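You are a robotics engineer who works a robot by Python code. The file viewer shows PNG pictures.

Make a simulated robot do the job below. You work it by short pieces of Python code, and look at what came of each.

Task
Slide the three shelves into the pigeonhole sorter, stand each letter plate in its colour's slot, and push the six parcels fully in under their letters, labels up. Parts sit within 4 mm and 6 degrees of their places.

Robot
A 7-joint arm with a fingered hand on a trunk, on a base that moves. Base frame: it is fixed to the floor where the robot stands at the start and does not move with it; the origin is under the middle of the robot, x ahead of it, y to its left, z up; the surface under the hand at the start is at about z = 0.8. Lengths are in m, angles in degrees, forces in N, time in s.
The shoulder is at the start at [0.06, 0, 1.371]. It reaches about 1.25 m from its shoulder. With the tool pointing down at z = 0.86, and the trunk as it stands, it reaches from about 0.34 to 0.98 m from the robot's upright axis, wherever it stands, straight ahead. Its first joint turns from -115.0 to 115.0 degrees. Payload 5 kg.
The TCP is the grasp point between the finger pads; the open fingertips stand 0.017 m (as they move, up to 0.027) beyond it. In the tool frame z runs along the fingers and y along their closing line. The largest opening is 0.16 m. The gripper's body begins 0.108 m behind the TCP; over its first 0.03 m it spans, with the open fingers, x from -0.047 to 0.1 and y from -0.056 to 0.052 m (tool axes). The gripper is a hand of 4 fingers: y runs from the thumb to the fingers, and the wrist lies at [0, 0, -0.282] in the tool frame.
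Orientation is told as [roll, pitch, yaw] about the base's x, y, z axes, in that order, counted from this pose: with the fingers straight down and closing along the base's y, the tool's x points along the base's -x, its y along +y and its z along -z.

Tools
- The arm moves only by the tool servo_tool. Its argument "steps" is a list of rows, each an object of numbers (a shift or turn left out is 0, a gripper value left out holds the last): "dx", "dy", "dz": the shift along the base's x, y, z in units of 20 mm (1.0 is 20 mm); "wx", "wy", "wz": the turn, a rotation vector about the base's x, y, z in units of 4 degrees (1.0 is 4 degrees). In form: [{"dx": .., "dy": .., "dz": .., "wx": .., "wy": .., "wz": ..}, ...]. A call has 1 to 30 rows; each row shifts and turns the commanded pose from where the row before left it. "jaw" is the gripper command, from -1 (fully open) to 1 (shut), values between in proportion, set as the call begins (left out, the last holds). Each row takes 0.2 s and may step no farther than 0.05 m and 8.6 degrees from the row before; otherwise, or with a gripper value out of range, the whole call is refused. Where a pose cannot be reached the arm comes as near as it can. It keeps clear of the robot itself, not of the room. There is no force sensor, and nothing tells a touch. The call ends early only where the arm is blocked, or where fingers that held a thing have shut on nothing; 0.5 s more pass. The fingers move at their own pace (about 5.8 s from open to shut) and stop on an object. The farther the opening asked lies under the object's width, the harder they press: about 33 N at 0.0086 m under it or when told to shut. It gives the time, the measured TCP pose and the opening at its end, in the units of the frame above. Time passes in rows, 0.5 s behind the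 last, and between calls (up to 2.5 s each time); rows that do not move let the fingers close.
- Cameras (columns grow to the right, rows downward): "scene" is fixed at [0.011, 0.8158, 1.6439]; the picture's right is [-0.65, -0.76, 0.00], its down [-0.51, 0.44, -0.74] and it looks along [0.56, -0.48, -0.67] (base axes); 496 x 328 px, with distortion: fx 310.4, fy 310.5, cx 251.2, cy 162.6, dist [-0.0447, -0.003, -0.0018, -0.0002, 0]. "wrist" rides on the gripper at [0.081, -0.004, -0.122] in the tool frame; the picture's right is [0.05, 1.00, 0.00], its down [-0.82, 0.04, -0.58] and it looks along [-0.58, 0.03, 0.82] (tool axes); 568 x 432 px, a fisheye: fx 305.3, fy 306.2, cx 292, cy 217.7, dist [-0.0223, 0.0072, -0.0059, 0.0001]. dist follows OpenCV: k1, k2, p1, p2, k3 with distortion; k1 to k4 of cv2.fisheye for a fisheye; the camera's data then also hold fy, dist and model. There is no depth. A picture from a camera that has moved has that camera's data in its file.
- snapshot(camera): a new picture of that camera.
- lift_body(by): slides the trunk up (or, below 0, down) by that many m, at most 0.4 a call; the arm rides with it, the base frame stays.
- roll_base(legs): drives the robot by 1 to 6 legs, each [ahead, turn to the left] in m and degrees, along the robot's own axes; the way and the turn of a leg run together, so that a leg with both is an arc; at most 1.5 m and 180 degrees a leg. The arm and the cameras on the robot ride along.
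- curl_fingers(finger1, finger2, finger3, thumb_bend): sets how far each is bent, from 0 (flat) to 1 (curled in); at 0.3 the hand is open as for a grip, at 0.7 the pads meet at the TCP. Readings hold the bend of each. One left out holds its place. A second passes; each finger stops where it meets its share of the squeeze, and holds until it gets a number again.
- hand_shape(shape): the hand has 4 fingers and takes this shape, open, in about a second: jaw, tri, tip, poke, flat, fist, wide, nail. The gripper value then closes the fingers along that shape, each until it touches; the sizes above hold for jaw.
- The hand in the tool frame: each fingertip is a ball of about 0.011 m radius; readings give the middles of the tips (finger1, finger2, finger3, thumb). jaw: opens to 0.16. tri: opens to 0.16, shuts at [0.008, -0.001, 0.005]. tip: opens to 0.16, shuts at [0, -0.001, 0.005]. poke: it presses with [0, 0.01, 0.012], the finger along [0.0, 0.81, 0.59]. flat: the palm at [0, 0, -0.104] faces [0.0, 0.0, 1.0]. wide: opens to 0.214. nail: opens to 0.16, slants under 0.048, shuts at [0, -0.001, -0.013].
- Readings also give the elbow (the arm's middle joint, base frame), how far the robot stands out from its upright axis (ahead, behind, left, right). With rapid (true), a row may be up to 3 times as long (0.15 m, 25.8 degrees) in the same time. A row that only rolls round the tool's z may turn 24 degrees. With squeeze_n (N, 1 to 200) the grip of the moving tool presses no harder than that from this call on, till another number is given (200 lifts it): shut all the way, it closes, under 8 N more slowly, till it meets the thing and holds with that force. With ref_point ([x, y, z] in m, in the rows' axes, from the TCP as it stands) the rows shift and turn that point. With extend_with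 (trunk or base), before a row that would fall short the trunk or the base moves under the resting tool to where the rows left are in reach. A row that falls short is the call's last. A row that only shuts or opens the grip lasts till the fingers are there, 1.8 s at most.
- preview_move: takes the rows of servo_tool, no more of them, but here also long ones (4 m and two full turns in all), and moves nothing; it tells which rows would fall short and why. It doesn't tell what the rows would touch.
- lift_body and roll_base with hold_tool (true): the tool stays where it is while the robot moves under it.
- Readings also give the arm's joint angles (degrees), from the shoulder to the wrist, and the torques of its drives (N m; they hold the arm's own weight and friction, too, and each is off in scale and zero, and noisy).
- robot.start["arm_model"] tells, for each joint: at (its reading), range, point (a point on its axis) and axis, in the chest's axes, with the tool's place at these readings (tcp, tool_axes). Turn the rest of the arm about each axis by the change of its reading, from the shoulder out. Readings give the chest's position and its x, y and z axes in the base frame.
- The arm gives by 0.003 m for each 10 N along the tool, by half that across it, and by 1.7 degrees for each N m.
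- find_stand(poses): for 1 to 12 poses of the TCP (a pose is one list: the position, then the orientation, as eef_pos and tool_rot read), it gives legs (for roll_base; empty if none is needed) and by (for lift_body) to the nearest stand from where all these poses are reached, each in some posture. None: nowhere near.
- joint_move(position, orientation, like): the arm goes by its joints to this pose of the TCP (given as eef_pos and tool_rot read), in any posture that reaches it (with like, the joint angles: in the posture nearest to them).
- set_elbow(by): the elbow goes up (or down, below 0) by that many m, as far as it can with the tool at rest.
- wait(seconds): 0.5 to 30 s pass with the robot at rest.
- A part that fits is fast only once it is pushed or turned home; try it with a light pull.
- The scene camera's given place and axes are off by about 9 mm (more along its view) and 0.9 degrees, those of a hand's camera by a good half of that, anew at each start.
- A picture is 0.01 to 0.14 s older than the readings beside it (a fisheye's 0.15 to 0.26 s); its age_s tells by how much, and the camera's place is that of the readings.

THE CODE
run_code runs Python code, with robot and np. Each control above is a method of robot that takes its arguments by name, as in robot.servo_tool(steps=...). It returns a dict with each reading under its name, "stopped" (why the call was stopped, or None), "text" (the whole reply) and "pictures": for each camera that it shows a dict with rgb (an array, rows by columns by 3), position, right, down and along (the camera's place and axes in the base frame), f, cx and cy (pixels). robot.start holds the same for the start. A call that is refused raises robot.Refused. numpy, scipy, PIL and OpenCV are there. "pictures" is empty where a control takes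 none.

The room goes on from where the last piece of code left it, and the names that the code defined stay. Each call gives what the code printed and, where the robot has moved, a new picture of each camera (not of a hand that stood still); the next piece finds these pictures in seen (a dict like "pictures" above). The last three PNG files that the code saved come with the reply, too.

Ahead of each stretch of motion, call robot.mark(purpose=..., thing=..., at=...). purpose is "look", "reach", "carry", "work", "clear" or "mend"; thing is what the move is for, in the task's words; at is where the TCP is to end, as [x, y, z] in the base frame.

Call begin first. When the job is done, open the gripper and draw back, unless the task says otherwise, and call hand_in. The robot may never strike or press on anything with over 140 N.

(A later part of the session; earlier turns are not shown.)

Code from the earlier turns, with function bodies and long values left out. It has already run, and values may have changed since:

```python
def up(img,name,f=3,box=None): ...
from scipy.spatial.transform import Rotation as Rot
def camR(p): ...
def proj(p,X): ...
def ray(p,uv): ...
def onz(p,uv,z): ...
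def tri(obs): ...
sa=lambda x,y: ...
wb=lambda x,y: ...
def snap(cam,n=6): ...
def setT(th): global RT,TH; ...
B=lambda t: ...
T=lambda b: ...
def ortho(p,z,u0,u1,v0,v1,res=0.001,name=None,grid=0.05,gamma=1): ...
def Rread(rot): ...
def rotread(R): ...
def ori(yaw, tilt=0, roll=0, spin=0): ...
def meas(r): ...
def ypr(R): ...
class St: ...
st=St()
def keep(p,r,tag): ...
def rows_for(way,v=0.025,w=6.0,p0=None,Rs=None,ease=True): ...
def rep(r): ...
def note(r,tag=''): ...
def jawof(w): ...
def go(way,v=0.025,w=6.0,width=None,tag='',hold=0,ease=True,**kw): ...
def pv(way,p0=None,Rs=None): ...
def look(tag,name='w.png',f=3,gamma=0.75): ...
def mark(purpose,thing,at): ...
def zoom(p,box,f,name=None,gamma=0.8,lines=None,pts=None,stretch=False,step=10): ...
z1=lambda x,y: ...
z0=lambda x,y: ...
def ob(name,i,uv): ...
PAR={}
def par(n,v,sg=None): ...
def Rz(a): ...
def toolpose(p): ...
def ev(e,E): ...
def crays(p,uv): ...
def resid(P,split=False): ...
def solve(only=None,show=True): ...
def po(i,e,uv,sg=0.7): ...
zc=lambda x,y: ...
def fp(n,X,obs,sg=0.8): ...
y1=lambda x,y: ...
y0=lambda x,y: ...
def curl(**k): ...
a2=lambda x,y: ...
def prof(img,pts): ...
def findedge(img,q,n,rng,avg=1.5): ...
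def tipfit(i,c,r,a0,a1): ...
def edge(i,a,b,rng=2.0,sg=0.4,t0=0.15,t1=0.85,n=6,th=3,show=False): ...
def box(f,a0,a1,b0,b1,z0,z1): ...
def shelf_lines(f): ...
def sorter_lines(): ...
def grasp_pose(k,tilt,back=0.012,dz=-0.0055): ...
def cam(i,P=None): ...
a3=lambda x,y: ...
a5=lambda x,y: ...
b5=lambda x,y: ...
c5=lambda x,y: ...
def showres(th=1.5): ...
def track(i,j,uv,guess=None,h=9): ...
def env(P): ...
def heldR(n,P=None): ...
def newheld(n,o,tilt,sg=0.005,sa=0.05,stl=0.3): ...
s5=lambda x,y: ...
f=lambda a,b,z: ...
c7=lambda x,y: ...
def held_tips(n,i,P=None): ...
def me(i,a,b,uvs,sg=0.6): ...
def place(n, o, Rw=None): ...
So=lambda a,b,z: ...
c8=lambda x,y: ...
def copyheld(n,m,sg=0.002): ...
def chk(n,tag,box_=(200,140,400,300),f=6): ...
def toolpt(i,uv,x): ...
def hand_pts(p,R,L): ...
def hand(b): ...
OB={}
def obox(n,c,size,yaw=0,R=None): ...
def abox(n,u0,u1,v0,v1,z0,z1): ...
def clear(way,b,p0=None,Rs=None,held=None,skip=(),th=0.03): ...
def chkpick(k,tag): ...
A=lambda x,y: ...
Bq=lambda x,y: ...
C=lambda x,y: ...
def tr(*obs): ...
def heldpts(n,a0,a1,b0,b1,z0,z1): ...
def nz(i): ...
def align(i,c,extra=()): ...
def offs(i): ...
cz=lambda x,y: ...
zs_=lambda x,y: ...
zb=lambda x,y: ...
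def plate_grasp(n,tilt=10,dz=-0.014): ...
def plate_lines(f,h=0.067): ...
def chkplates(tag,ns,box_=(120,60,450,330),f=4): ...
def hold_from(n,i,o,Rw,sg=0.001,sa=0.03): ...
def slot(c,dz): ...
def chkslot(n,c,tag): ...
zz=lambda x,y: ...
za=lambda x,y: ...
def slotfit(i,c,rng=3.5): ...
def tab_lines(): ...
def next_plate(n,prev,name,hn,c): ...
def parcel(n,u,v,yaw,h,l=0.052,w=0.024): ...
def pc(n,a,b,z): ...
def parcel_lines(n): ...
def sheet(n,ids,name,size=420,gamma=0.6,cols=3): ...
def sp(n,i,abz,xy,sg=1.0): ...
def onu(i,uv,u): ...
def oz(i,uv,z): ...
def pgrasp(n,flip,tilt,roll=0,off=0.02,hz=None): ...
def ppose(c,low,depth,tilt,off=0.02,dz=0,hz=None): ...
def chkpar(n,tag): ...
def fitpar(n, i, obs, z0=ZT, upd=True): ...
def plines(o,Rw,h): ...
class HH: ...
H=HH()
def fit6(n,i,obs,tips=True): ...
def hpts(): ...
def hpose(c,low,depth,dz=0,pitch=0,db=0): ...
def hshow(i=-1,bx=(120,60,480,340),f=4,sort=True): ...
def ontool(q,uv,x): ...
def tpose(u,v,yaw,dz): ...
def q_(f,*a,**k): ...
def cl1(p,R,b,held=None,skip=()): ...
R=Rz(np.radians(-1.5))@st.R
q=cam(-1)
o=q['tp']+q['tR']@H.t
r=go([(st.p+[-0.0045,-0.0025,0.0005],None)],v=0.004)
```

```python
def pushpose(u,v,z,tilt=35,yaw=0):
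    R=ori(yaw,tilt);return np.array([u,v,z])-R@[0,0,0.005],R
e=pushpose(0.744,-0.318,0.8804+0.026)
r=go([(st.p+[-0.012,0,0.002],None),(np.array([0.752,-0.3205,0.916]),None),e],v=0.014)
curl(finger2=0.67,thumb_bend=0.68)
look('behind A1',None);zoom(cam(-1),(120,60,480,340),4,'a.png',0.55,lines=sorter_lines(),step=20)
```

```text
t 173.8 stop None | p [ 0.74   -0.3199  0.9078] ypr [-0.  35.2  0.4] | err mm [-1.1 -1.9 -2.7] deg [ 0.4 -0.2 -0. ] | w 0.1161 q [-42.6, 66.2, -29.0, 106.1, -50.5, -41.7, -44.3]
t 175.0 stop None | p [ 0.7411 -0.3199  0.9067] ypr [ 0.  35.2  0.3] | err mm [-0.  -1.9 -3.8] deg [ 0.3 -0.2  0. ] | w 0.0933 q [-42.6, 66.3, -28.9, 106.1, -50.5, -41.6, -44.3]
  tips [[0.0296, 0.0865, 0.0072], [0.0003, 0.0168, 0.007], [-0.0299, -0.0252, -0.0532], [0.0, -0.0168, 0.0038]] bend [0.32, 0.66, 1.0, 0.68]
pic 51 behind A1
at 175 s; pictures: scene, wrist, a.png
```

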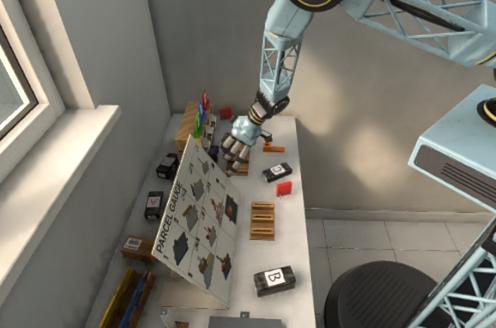

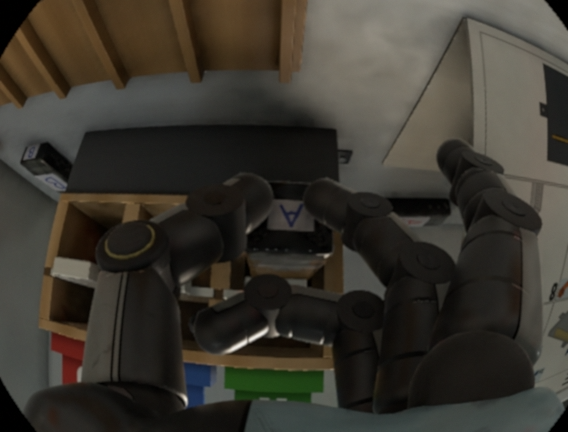

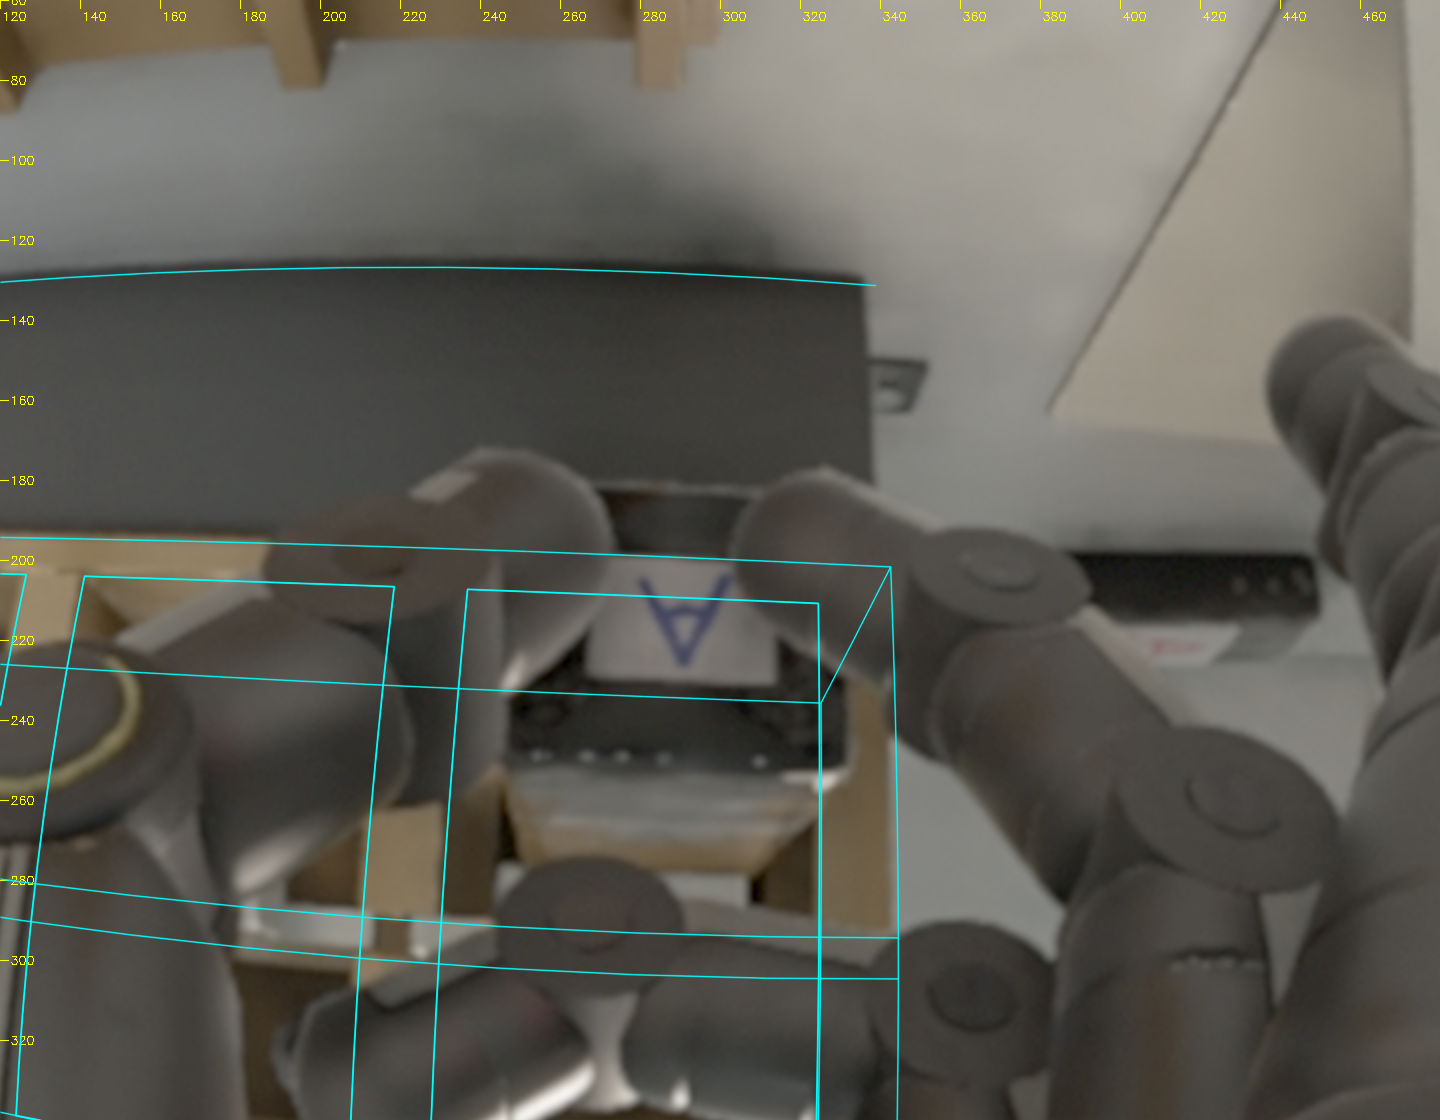

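```python
a=tr((50,(273.5,172.5)),(51,(266.5,230.3)));b=tr((50,(339.5,174.5)),(51,(314.3,231)));print((a+b)/2,np.linalg.norm(a-b))
print(So(0,PAR['pit'],0))
print(oz(50,(300,116),0.8804),oz(51,(290,181),0.8804))
print(onu(51,(323.5,275),0.8164),onu(51,(229.5,275),0.8164))
```

```text
[ 0.764  -0.3279  0.9137] 0.2
[ 0.7692 -0.301   0.9114] 0.1
[ 0.7666 -0.3144  0.9125] 0.0275688591922547
[ 0.8158 -0.3209  0.    ]
[ 0.7704 -0.3158  0.8804] [ 0.7693 -0.3157  0.8804]
[ 0.8164 -0.2887  0.9289] [ 0.8164 -0.3552  0.9316]
at 175 s; pictures: none, as the robot has not moved
```

```python
e=pushpose(0.783,-0.3235,0.9064)
mark('work','tall parcel A',e[0])
r=go([pushpose(0.753,-0.3145,0.9064),pushpose(0.777,-0.3232,0.9064),e],v=0.006,hold=2);print(r['fingertips'],r['joint torques'])
look('A1 pushed',None);zoom(cam(-1),(120,60,480,340),4,'a.png',0.55,lines=sorter_lines(),step=20)
```

```text
t 177.2 stop None | p [ 0.7714 -0.3241  0.9072] ypr [ 0.1 34.4  0. ] | err mm [-8.8 -0.6 -3.3] deg [-0.   0.6  0.1] | w 0.0935 q [-41.8, 66.8, -27.6, 101.0, -54.9, -37.4, -39.6]
[[0.0296, 0.0865, 0.0072], [-0.0005, 0.0148, 0.0066], [-0.0299, -0.0252, -0.0532], [0.0006, -0.0183, 0.0056]] [-2.57, -66.2, -9.29, -25.0, 3.25, -3.16, 0.31]
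pic 52 A1 pushed
at 177 s; pictures: scene, wrist, a.png
```

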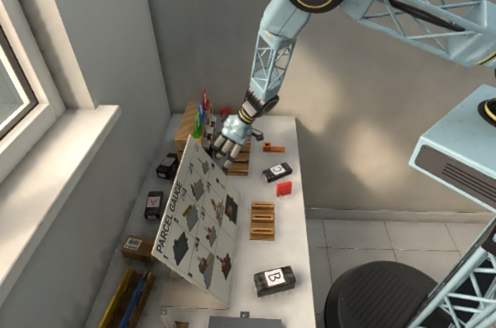

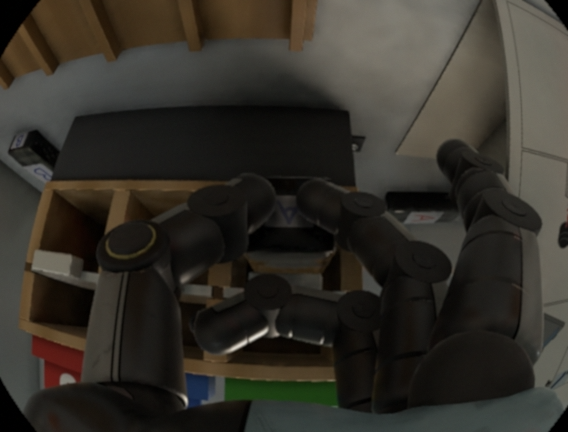

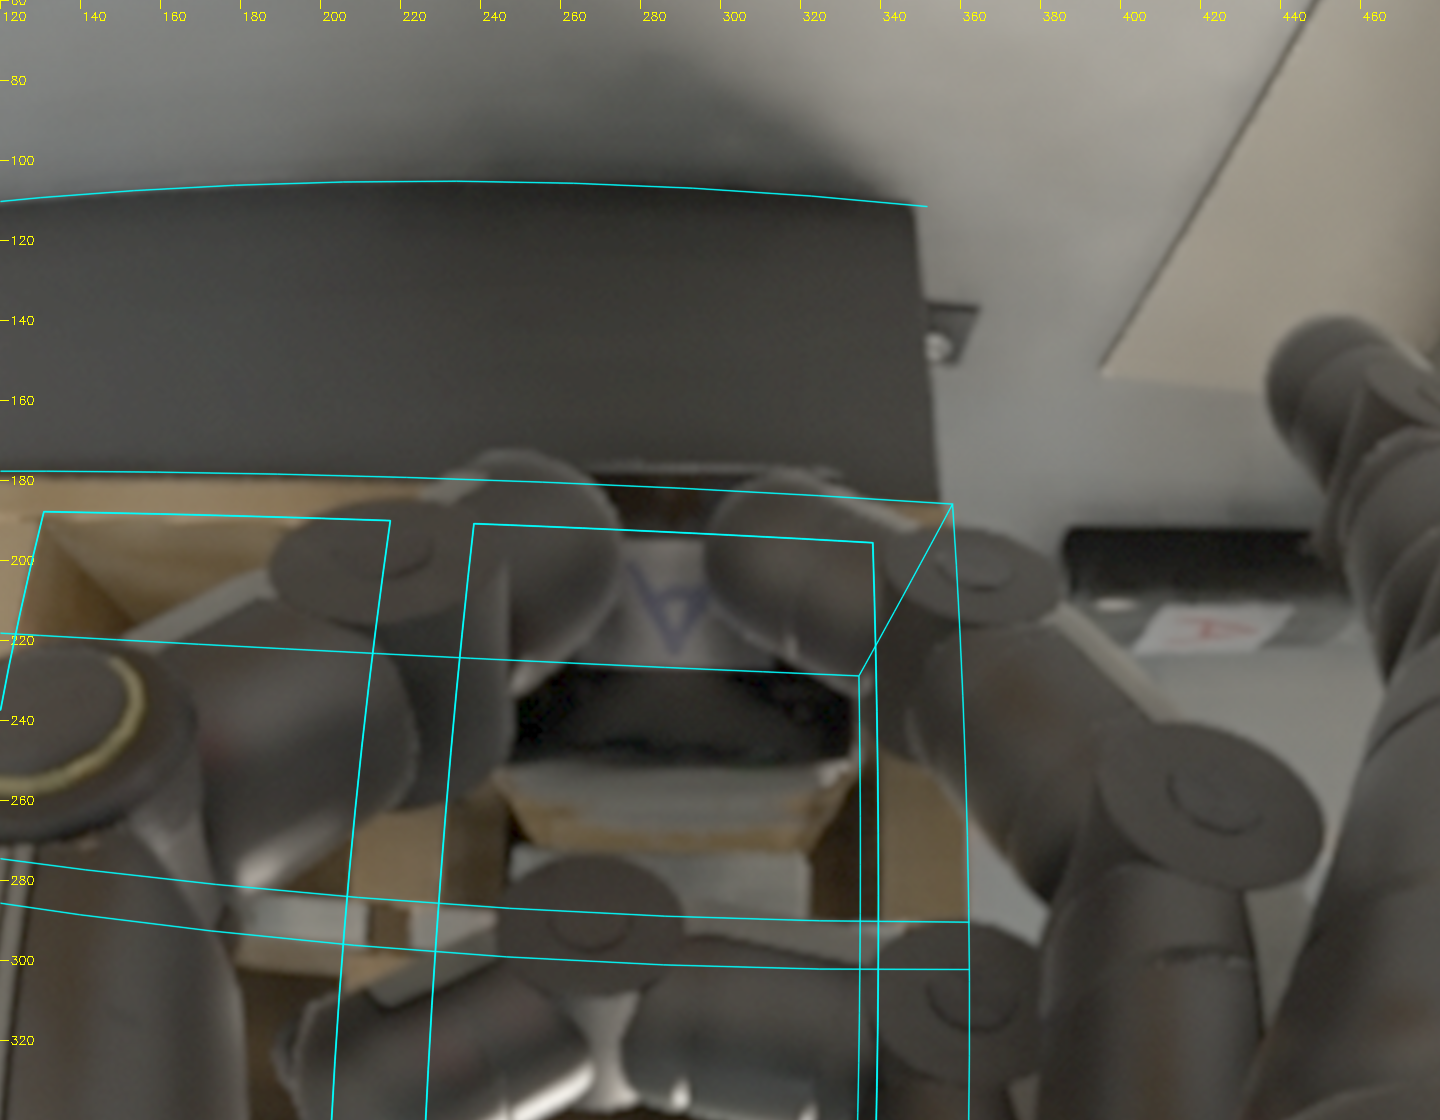

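```python
print(oz(52,(290,177),0.8804))
e=(np.array([0.735,-0.322,0.925]),ori(1,32))
mark('clear','tall parcel A',e[0])
go([(st.p+[-0.018,0,0.001],None),e],v=0.016)
curl(finger2=0.52,thumb_bend=0.53)
look('A1 in',None);zoom(cam(-1),(200,150,380,310),7,'a.png',0.55,lines=sorter_lines(),step=10);zoom(cam(-1),(200,150,380,310),7,'b.png',0.55,step=10)
```

```text
[ 0.7939 -0.3207  0.8804]
t 178.9 stop None | p [ 0.7362 -0.3202  0.9215] ypr [ 1.1 32.   0. ] | err mm [ 1.2  1.8 -3.5] deg [ 0.  -0.   0.1] | w 0.0936 q [-42.5, 64.1, -29.1, 106.0, -57.4, -38.4, -40.0]
t 179.9 stop None | p [ 0.7362 -0.3205  0.9213] ypr [ 1.1 32.   0. ] | err mm [ 1.2  1.5 -3.7] deg [ 0.  -0.   0.1] | w 0.1218 q [-42.5, 64.1, -29.1, 105.9, -57.4, -38.4, -40.0]
  tips [[0.0296, 0.0865, 0.0072], [0.0003, 0.0468, 0.0056], [-0.0299, -0.0252, -0.0532], [-0.0012, -0.0472, 0.0036]] bend [0.32, 0.52, 1.0, 0.53]
pic 53 A1 in
at 180 s; pictures: scene, wrist, a.png, b.png
```

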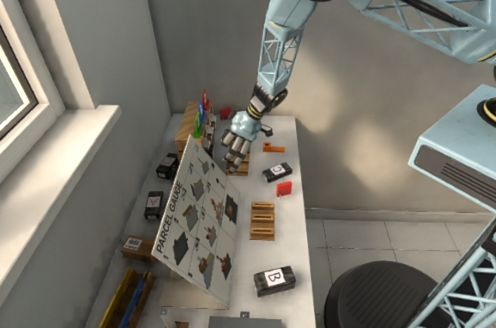

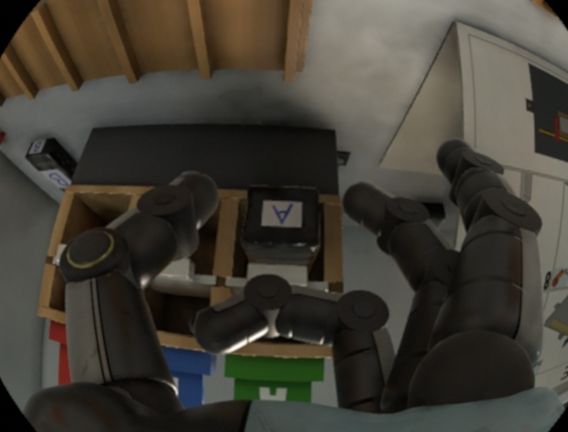

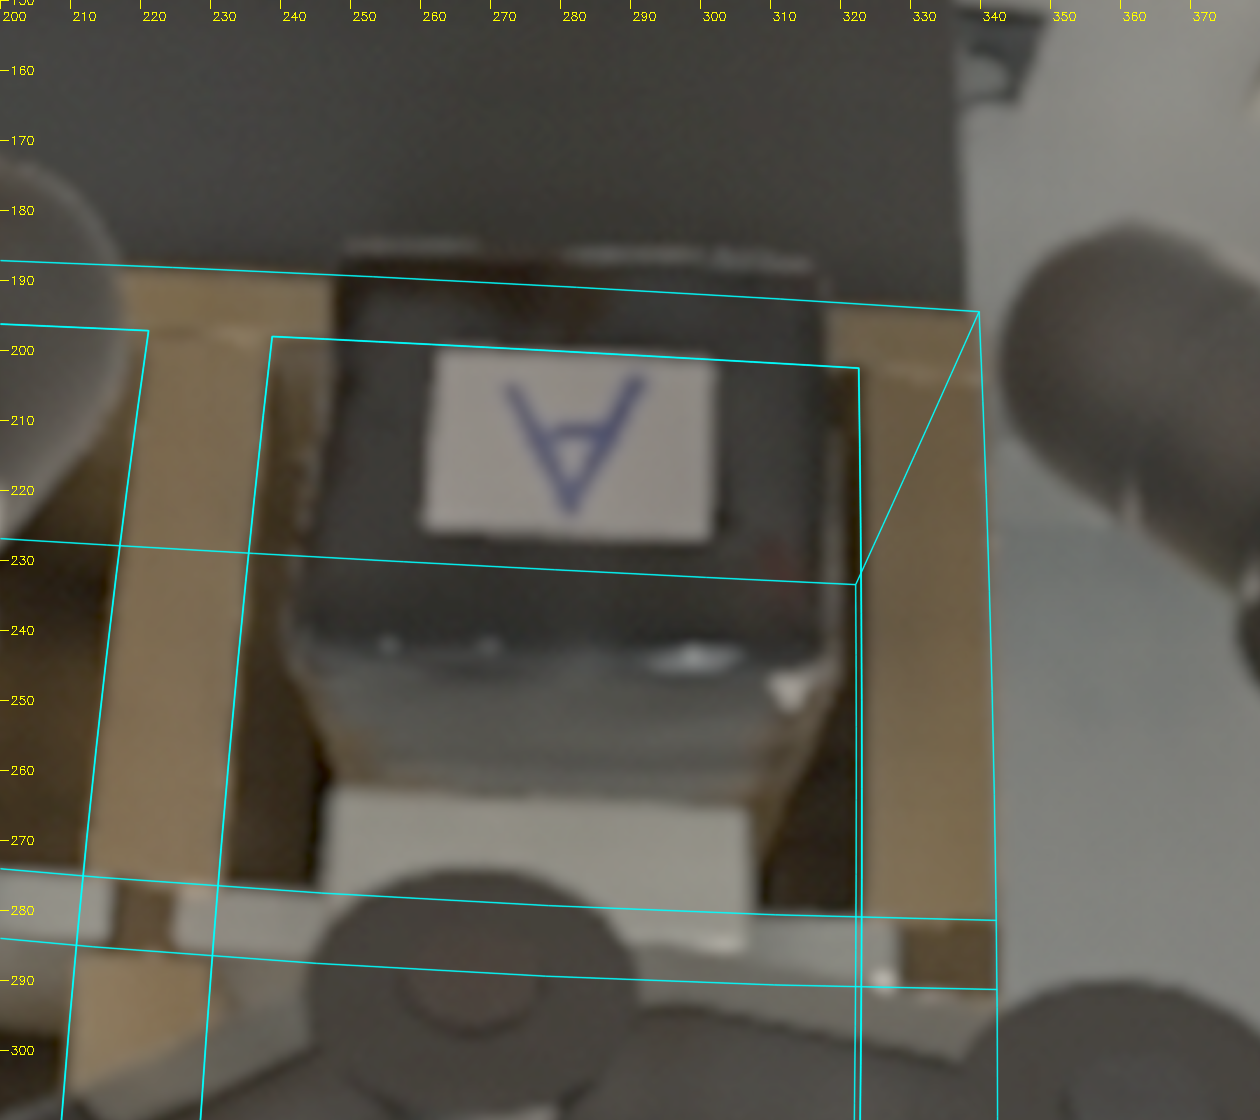

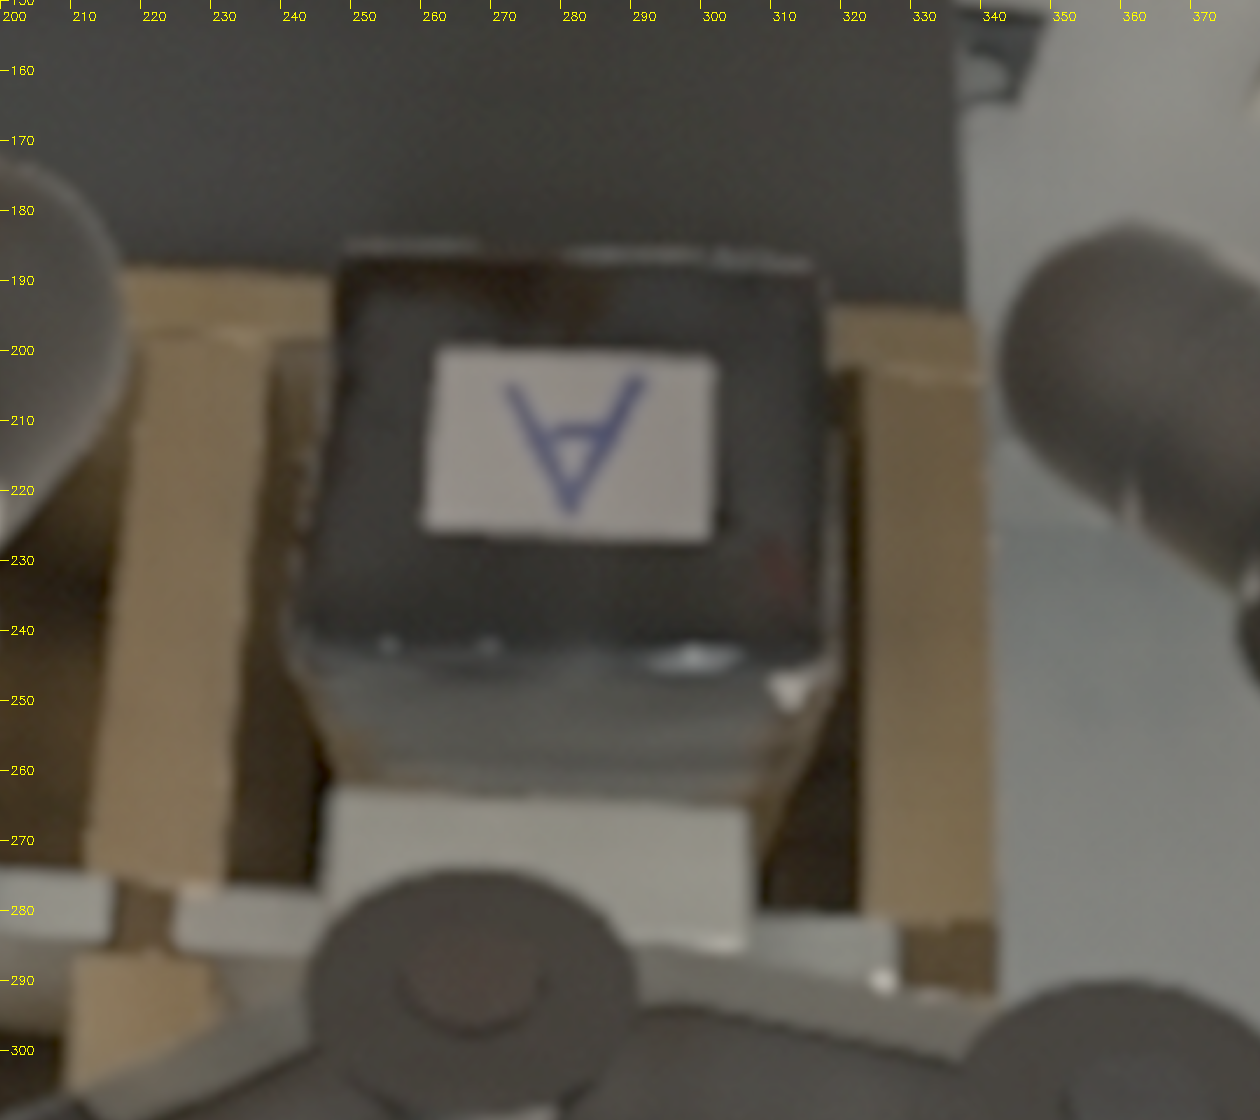

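```python
def seat(i,low,lab,bot,eL,eR,floor):
    z=PAR['z2'] if low else .9487
    f=onu(i,floor,0.816);b=oz(i,bot,f[2]);c=(onu(i,eL,0.816)+onu(i,eR,0.816))/2;l=onu(i,lab,0.7925)
    print('floor z %.4f (model %.4f) rear u %.4f  lateral %.1f mm label z %.4f cell w %.4f v %.4f'%(f[2],z,b[0],1000*(l[1]-c[1]),l[2]-f[2],abs(onu(i,eL,0.816)[1]-onu(i,eR,0.816)[1]),c[1]))
seat(53,True,(281.5,213.3),(283,185.5),(237.2,211),(323,216),(281,200.5))
def putob(n,c,low):
    h=PAR[n+'_h'];OB[n]=(So(0.0836-0.055,c*PAR['pit'],(PAR['z2'] if low else .9487)+h/2),np.array([0.055,0.025,h/2]),np.eye(3))
putob('A1',1,True)
p,R=pgrasp('B1',0,31,0,0.030,0.032);print(p,ypr(R))
pre=p+[-0.008,-0.002,0.046]
way=[(np.array([0.62,-0.25,0.935]),ori(5,31)),(np.array([0.53,0.02,0.925]),ori(15,31)),(pre,R)]
clear(way,[.32,.52,1,.53]);clear([(p,R)],[.32,.52,1,.53],p0=pre,Rs=R);pv(way+[(p,R)])
```

```text
floor z 0.8807 (model 0.8805) rear u 0.7917  lateral 0.7 mm label z 0.0212 cell w 0.0663 v -0.3209
[0.5308 0.1191 0.8381] [17.7204 31.      0.    ]
clear: board-f1.3.0 24@0%
clear: table-f1.3.0 7@100%, B1-th.3.0 11@87%, gauge-f2.3.0 28@100%
every row is in reach
fingertips at the last pose, as now bent (base frame): [[0.192, 0.485, 0.814], [0.24, 0.49, 0.83], [0.301, 0.454, 0.896], [0.323, 0.448, 0.831]]
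at 180 s; pictures: scene, wrist
```

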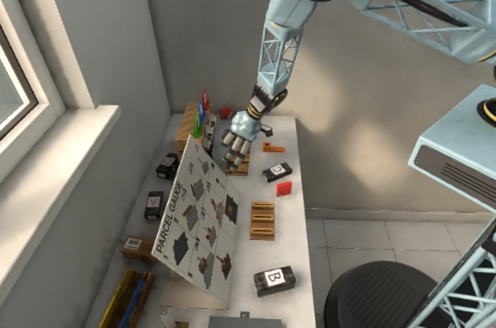

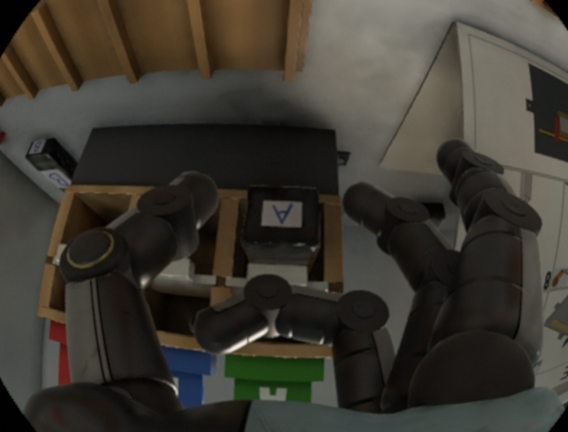

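```python
mark('reach','tall parcel B',p)
go(way,v=0.04,w=7,hold=1)
chkpar('B1','over B1')
```

```text
t 183.4 stop None | p [0.5233 0.116  0.8811] ypr [17.4 31.   0. ] | err mm [ 0.5 -1.1 -3. ] deg [ 0.  -0.  -0.3] | w 0.1221 q [-83.7, 63.3, -17.2, 136.4, -9.6, -49.6, -65.8]
pic 54 over B1
[array([-0.0381,  0.0468,  0.075 ]), array([-0.0381, -0.0477,  0.0778])]
at 183 s; pictures: scene, wrist, a.png
```

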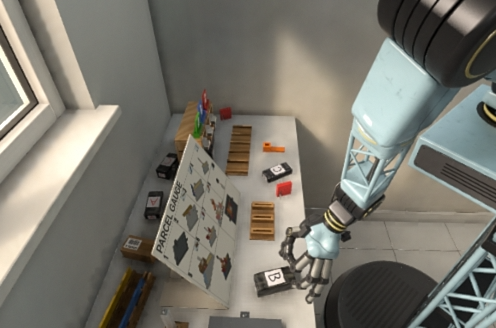

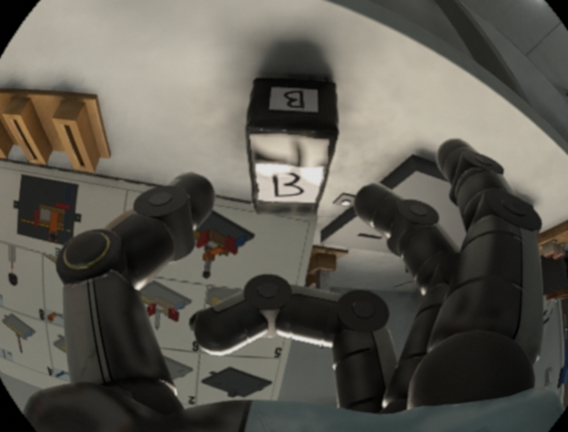

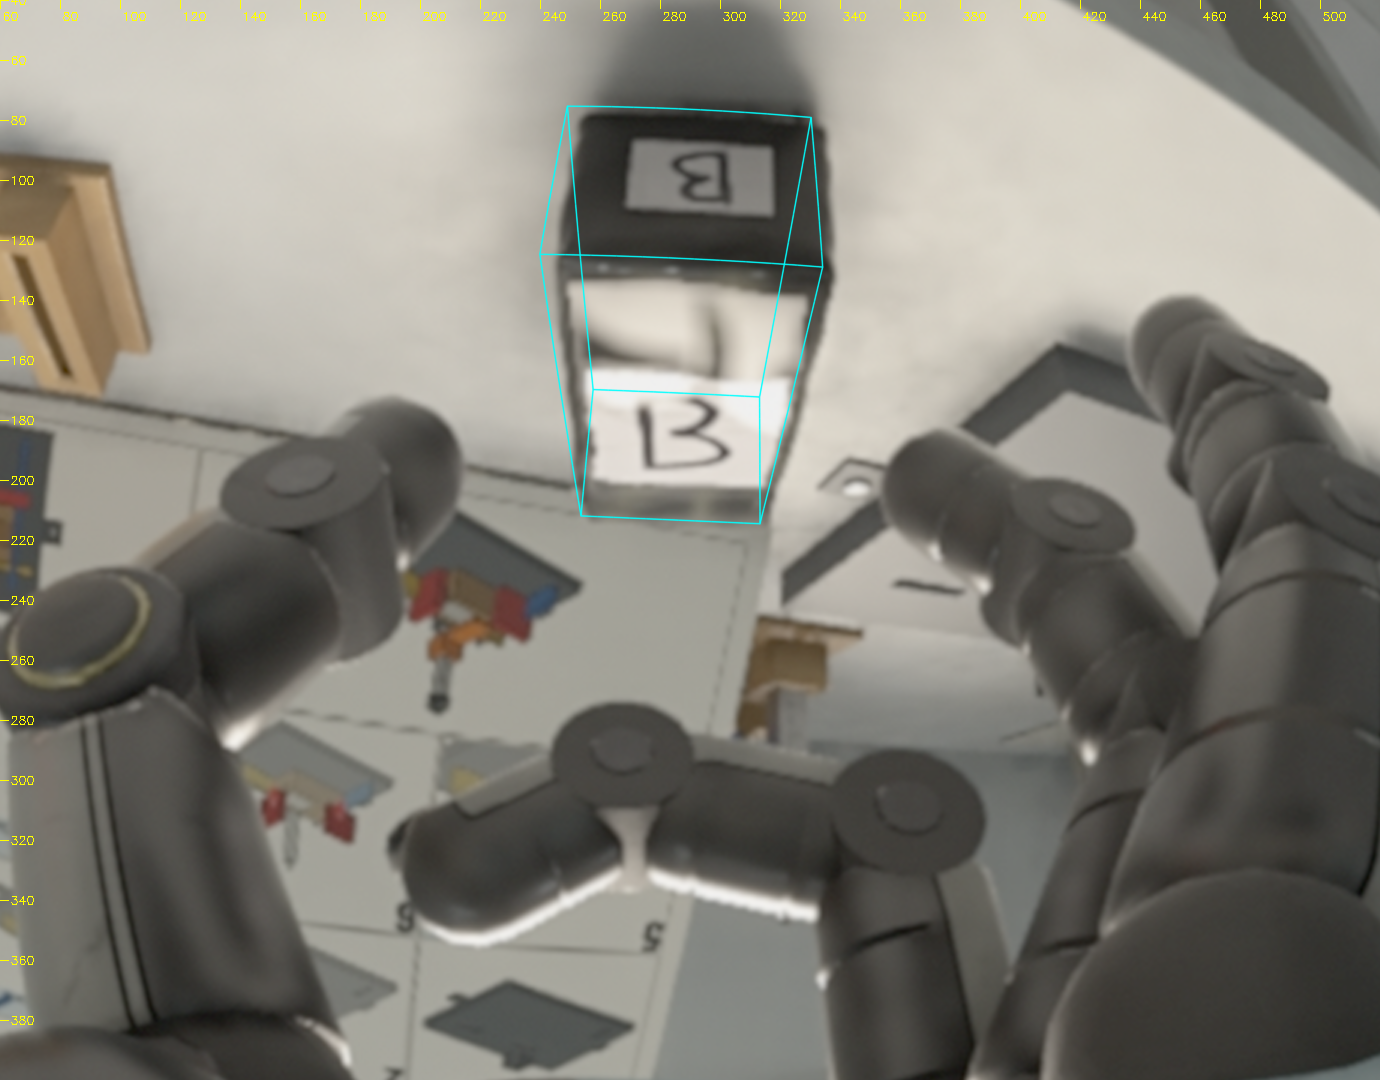

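```python
def C6(*c): return list(zip([(-1,-1,0),(-1,1,0),(-1,-1,1),(-1,1,1),(1,-1,1),(1,1,1)],c))
fitpar('B1',54,C6((253,77.5),(335.5,81.5),(245.5,127.5),(338,132),(255,212.5),(315,215)))
p,R=pgrasp('B1',0,31,0,0.029,0.032);p=p+[0,0,0.004]
go([(p,R)],v=0.012,w=3)
curl(finger2=0.72,thumb_bend=0.62)
r=robot.wait(seconds=0.5);note(r,'wait');print(r['fingertips'],r['bend'])
chkpar('B1','gripped B1')
```

```text
B1 [0.5626 0.1315] yaw 17.1 dz 0.0007 res 1.6
t 184.8 stop None | p [0.5328 0.119  0.8413] ypr [17.1 31.   0.3] | err mm [ 0.8 -3.1 -0.8] deg [ 0.2  0.1 -0. ] | w 0.1221 q [-83.7, 68.6, -16.5, 131.9, -8.2, -50.1, -64.8]
t 186.1 stop None | p [0.534  0.1198 0.8422] ypr [17.  31.1  0.4] | err mm [ 2.  -2.3  0.1] deg [ 0.4  0.  -0.1] | w 0.0995 q [-83.6, 68.4, -16.5, 132.0, -8.5, -50.3, -64.8]
  tips [[0.0296, 0.0865, 0.0072], [-0.0013, 0.0479, 0.0103], [-0.0299, -0.0252, -0.0532], [0.0001, -0.0226, 0.0032]] bend [0.32, 0.51, 1.0, 0.63]
t 186.6 stop None | p [0.5341 0.12   0.8422] ypr [17.2 31.   0.4] | err mm [ 2.1 -2.1  0.1] deg [0.4 0.1 0.1] | w 0.0985 q [-83.5, 68.4, -16.5, 132.0, -8.6, -50.3, -64.8]
[[0.0296, 0.0865, 0.0072], [-0.0013, 0.0479, 0.0103], [-0.0299, -0.0252, -0.0532], [-0.0001, -0.0234, 0.0022]] [0.32, 0.51, 1.0, 0.63]
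pic 55 gripped B1
[array([-0.025 ,  0.0463,  0.0333]), array([-0.0301, -0.0251,  0.0391])]
at 187 s; pictures: scene, wrist, a.png
```

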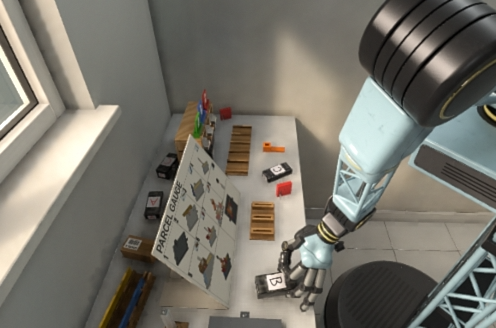

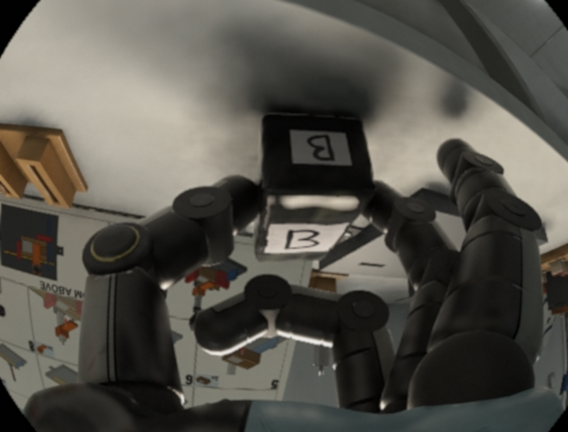

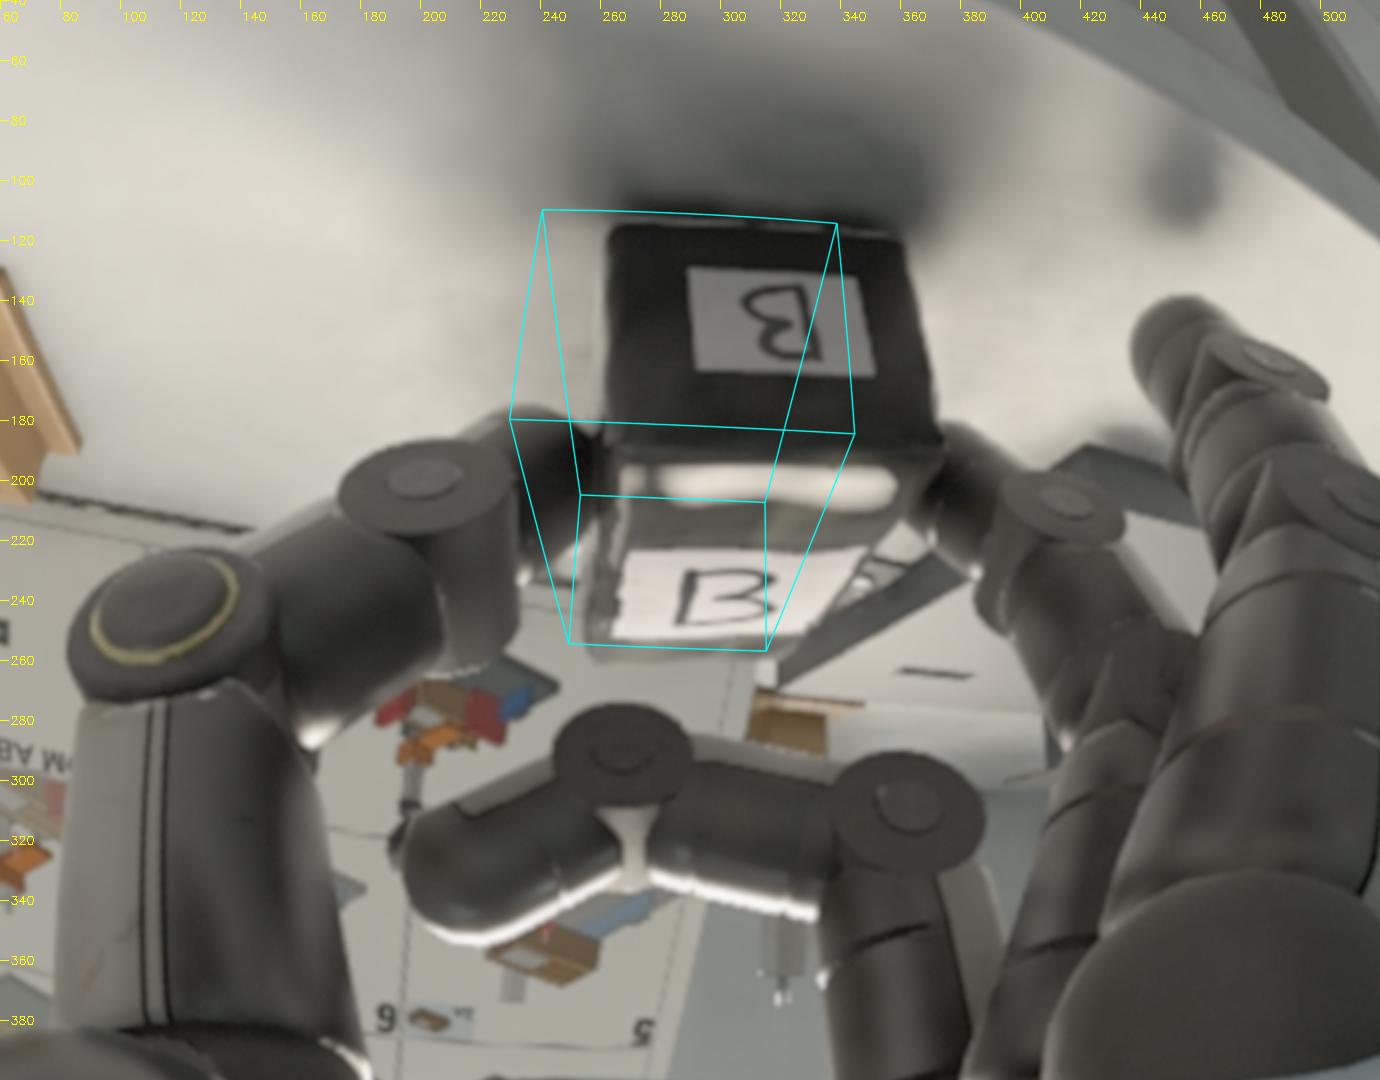

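```python
fit6('B1',55,C6((261.5,114),(361,118.5),(262,189),(375,187),(256,261),(321,257)))
OB.pop('B1',None)
q=cam(-1)
for nm,uv,x in (('thDIP',(201,201),.013),('thPIP',(114.5,243),.016),('f2DIP',(411,209),.011),('f2PIP',(447,268),.012)): print(nm,ontool(q,uv,x))
hand0=hand
GR=dict(on=False)
def hand(b):
    S,N=hand0(b)
    if GR['on']:
        S=S.copy()
        for n,base in (('f2',(.037,-.108)),('th',(-.04,-.11))):
            P=[base]+GR[n];k=[i for i,x in enumerate(N) if x.startswith(n)]
            S[k,1:3]=[np.array(P[j])*(1-t)+np.array(P[j+1])*t for j in range(3) for t in np.linspace(0,1,5)]
    for i,n in enumerate(N):
        if n in('f2.3.0','th.3.0'): S[i,3]=0.0145
    return S,N
GR.update(on=True,th=[(-0.056,-0.053),(-0.034,-0.02),(-0.0234,0.002)],f2=[(0.066,-0.052),(0.057,-0.014),(0.048,0.0103)])
for d in (0.06,0.064):
    b=hpose(0,True,d,0.001);print(ypr(b[1]));clear([b],[.32,.56,1,.61],p0=b[0]-[0.08,0,0],Rs=b[1],held=hpts(),th=0.015)
```

```text
B1 o [0.5583 0.1365 0.8046] yaw,pitch(down+),roll [12.2  0.2 -5.4] res 2.5 tips [array([-0.0258,  0.0353,  0.033 ]), array([-0.0248, -0.0364,  0.0322])]
thDIP [ 0.013  -0.034  -0.0198]
thPIP [ 0.016  -0.0581 -0.0534]
f2DIP [ 0.011   0.0582 -0.015 ]
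f2PIP [ 0.012   0.0597 -0.0545]
[ 5.0139 31.6959  5.7107]
clear: plinth-held 1@28%, tab3-th.1.8 1@100%, tab2-f3.2.0 4@100%, div1-th.3.0 4@100%, A1-f2.3.0 5@92%, div2-f2.3.0 6@100%, shelves-f3.2.0 9@100%, top-f3.1.2 12@100%, tab1-f2.2.0 13@100%
[ 5.0139 31.6959  5.7107]
clear: tab3-th.1.8 -3@100%, div1-th.3.0 -0@100%, plinth-held 1@21%, div2-f2.3.0 2@100%, tab2-f3.2.0 4@92%, A1-f2.3.0 5@92%, shelves-f3.2.0 6@100%, top-f3.1.2 9@100%, tab1-f2.2.0 11@100%
at 187 s; pictures: none, as the robot has not moved
```

```python
mark('carry','tall parcel B',hpose(0,True,0.061,0.002)[0])
r=go([(st.p+[-0.002,-0.004,0.035],None)],v=0.012,hold=1);print(r['fingertips'],r['bend'])
look('lifted B1',None);hshow(sort=False)
```

```text
t 187.8 stop None | p [0.5302 0.1159 0.8745] ypr [17.1 30.9  0.2] | err mm [ 0.2 -2.2 -2.6] deg [0.1 0.1 0. ] | w 0.0982 q [-83.6, 64.3, -17.4, 135.0, -9.6, -49.0, -65.0]
[[0.0296, 0.0865, 0.0072], [0.0002, 0.0486, 0.0096], [-0.0299, -0.0252, -0.0532], [-0.0001, -0.0225, 0.0022]] [0.32, 0.5, 1.0, 0.63]
pic 56 lifted B1
at 188 s; pictures: scene, wrist, a.png, b.png
```

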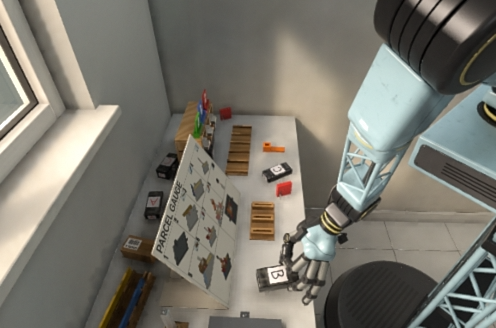

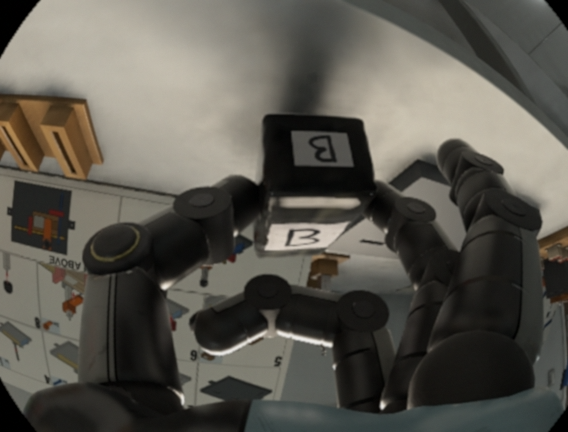

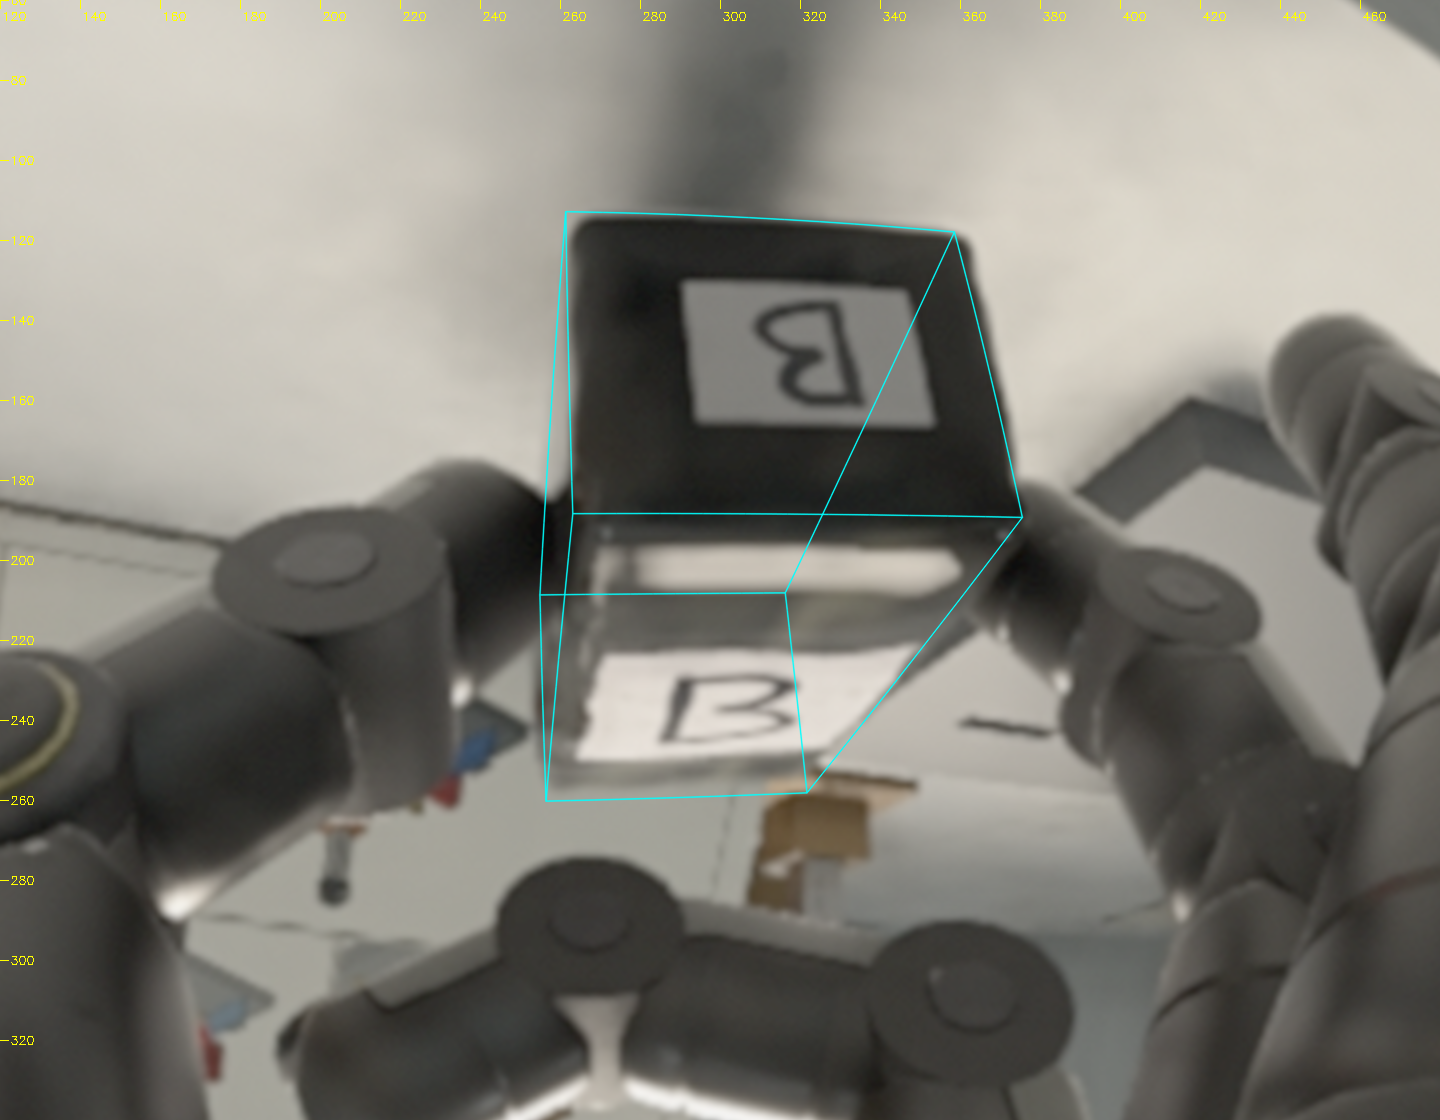

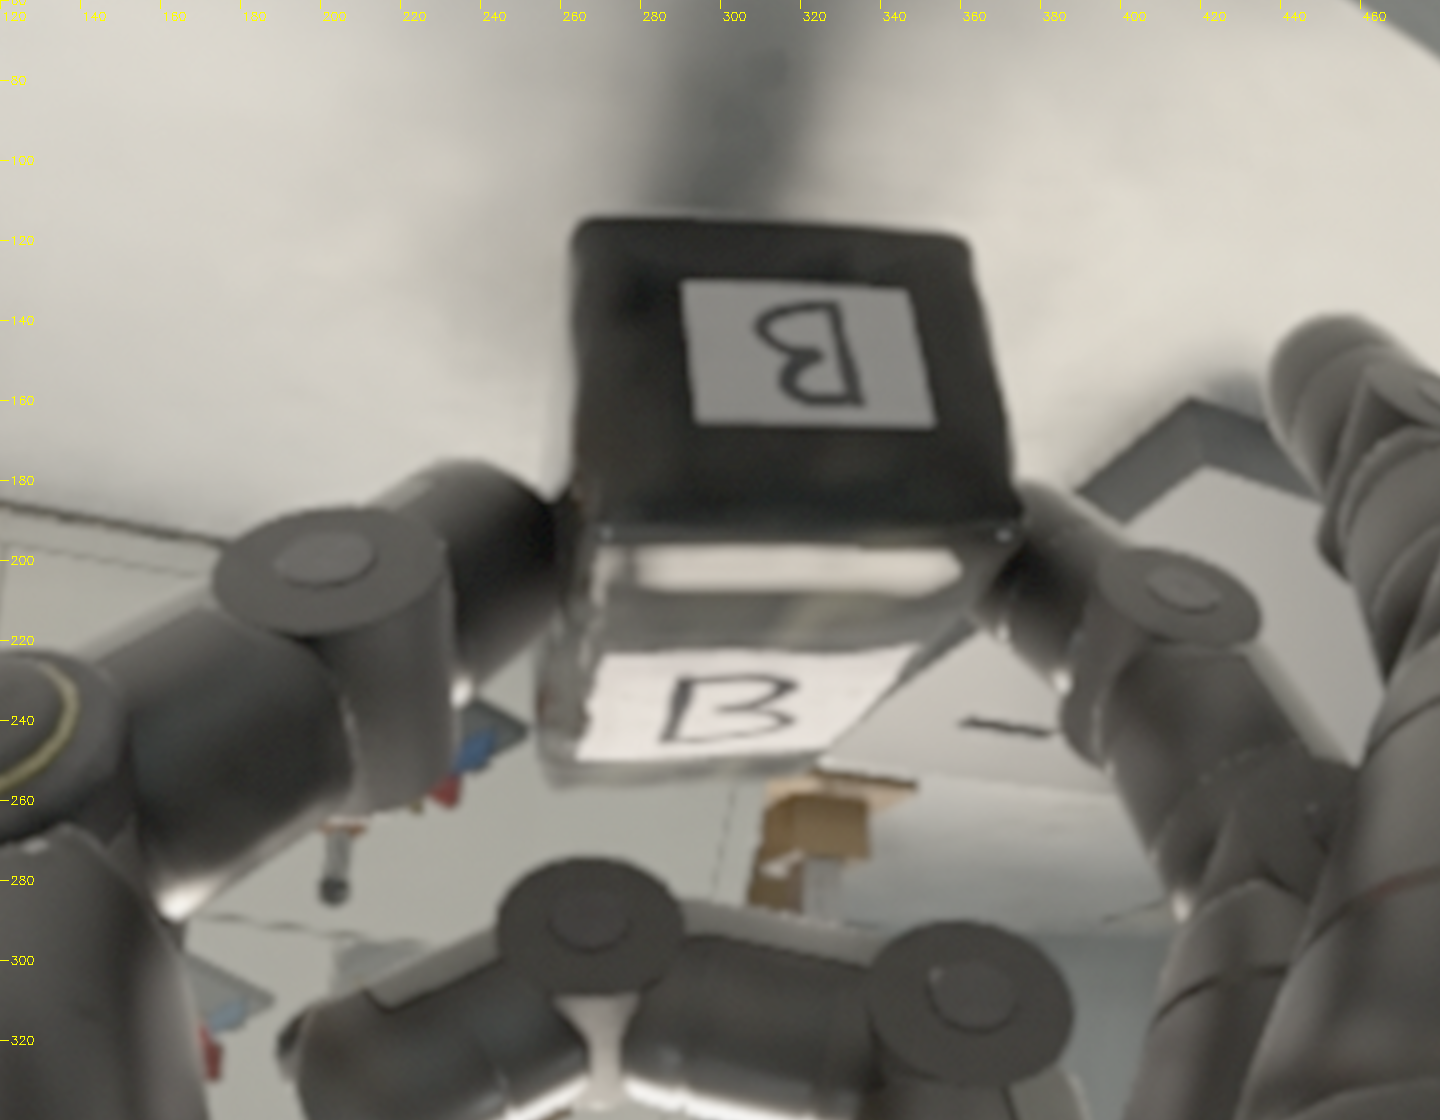

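```python
fit6('B1',56,C6((262.5,114),(362,118.5),(263.5,192.5),(376,190),(256,257),(321,253)))
a=hpose(0,True,-0.025,0.009,db=0.0005)
way=[(np.array([0.54,0.0,0.922]),ori(13,32,2)),(np.array([0.60,-0.30,0.93]),ori(6,33,5)),(np.array([0.665,-0.405,0.927]),a[1]),a]
print(a[0],ypr(a[1]))
if clear(way,[.32,.55,1,.6],held=hpts())>0.008:
    r=go(way,v=0.035,w=8,hold=1);print(r['fingertips'],r['bend'],r['joint torques'])
    look('B1 at cell',None);hshow()
```

```text
B1 o [0.5546 0.1314 0.8363] yaw,pitch(down+),roll [11.7  2.7 -6.1] res 2.0 tips [array([-0.0278,  0.0355,  0.033 ]), array([-0.025 , -0.0359,  0.032 ])]
[ 0.7092 -0.4145  0.9256] [ 5.4343 34.1024  5.8903]
clear: tab2-held 10@100%, div2-held 26@100%, plinth-held 27@100%, div1-held 27@100%, shelves-held 27@100%, A1-held 30@99%
t 192.1 stop None | p [ 0.7101 -0.4151  0.9234] ypr [ 5.2 34.1  5.8] | err mm [ 0.9 -0.5 -2.2] deg [-0.1 -0.  -0.2] | w 0.0982 q [-33.8, 68.6, -34.6, 98.8, -70.3, -52.7, -33.7]
[[0.0296, 0.0865, 0.0072], [0.0002, 0.0486, 0.0096], [-0.0299, -0.0252, -0.0532], [-0.0001, -0.0225, 0.0022]] [0.32, 0.5, 1.0, 0.63] [0.67, -55.3, -10.46, -6.43, 0.54, -1.22, 0.35]
pic 57 B1 at cell
at 192 s; pictures: scene, wrist, a.png, b.png
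```

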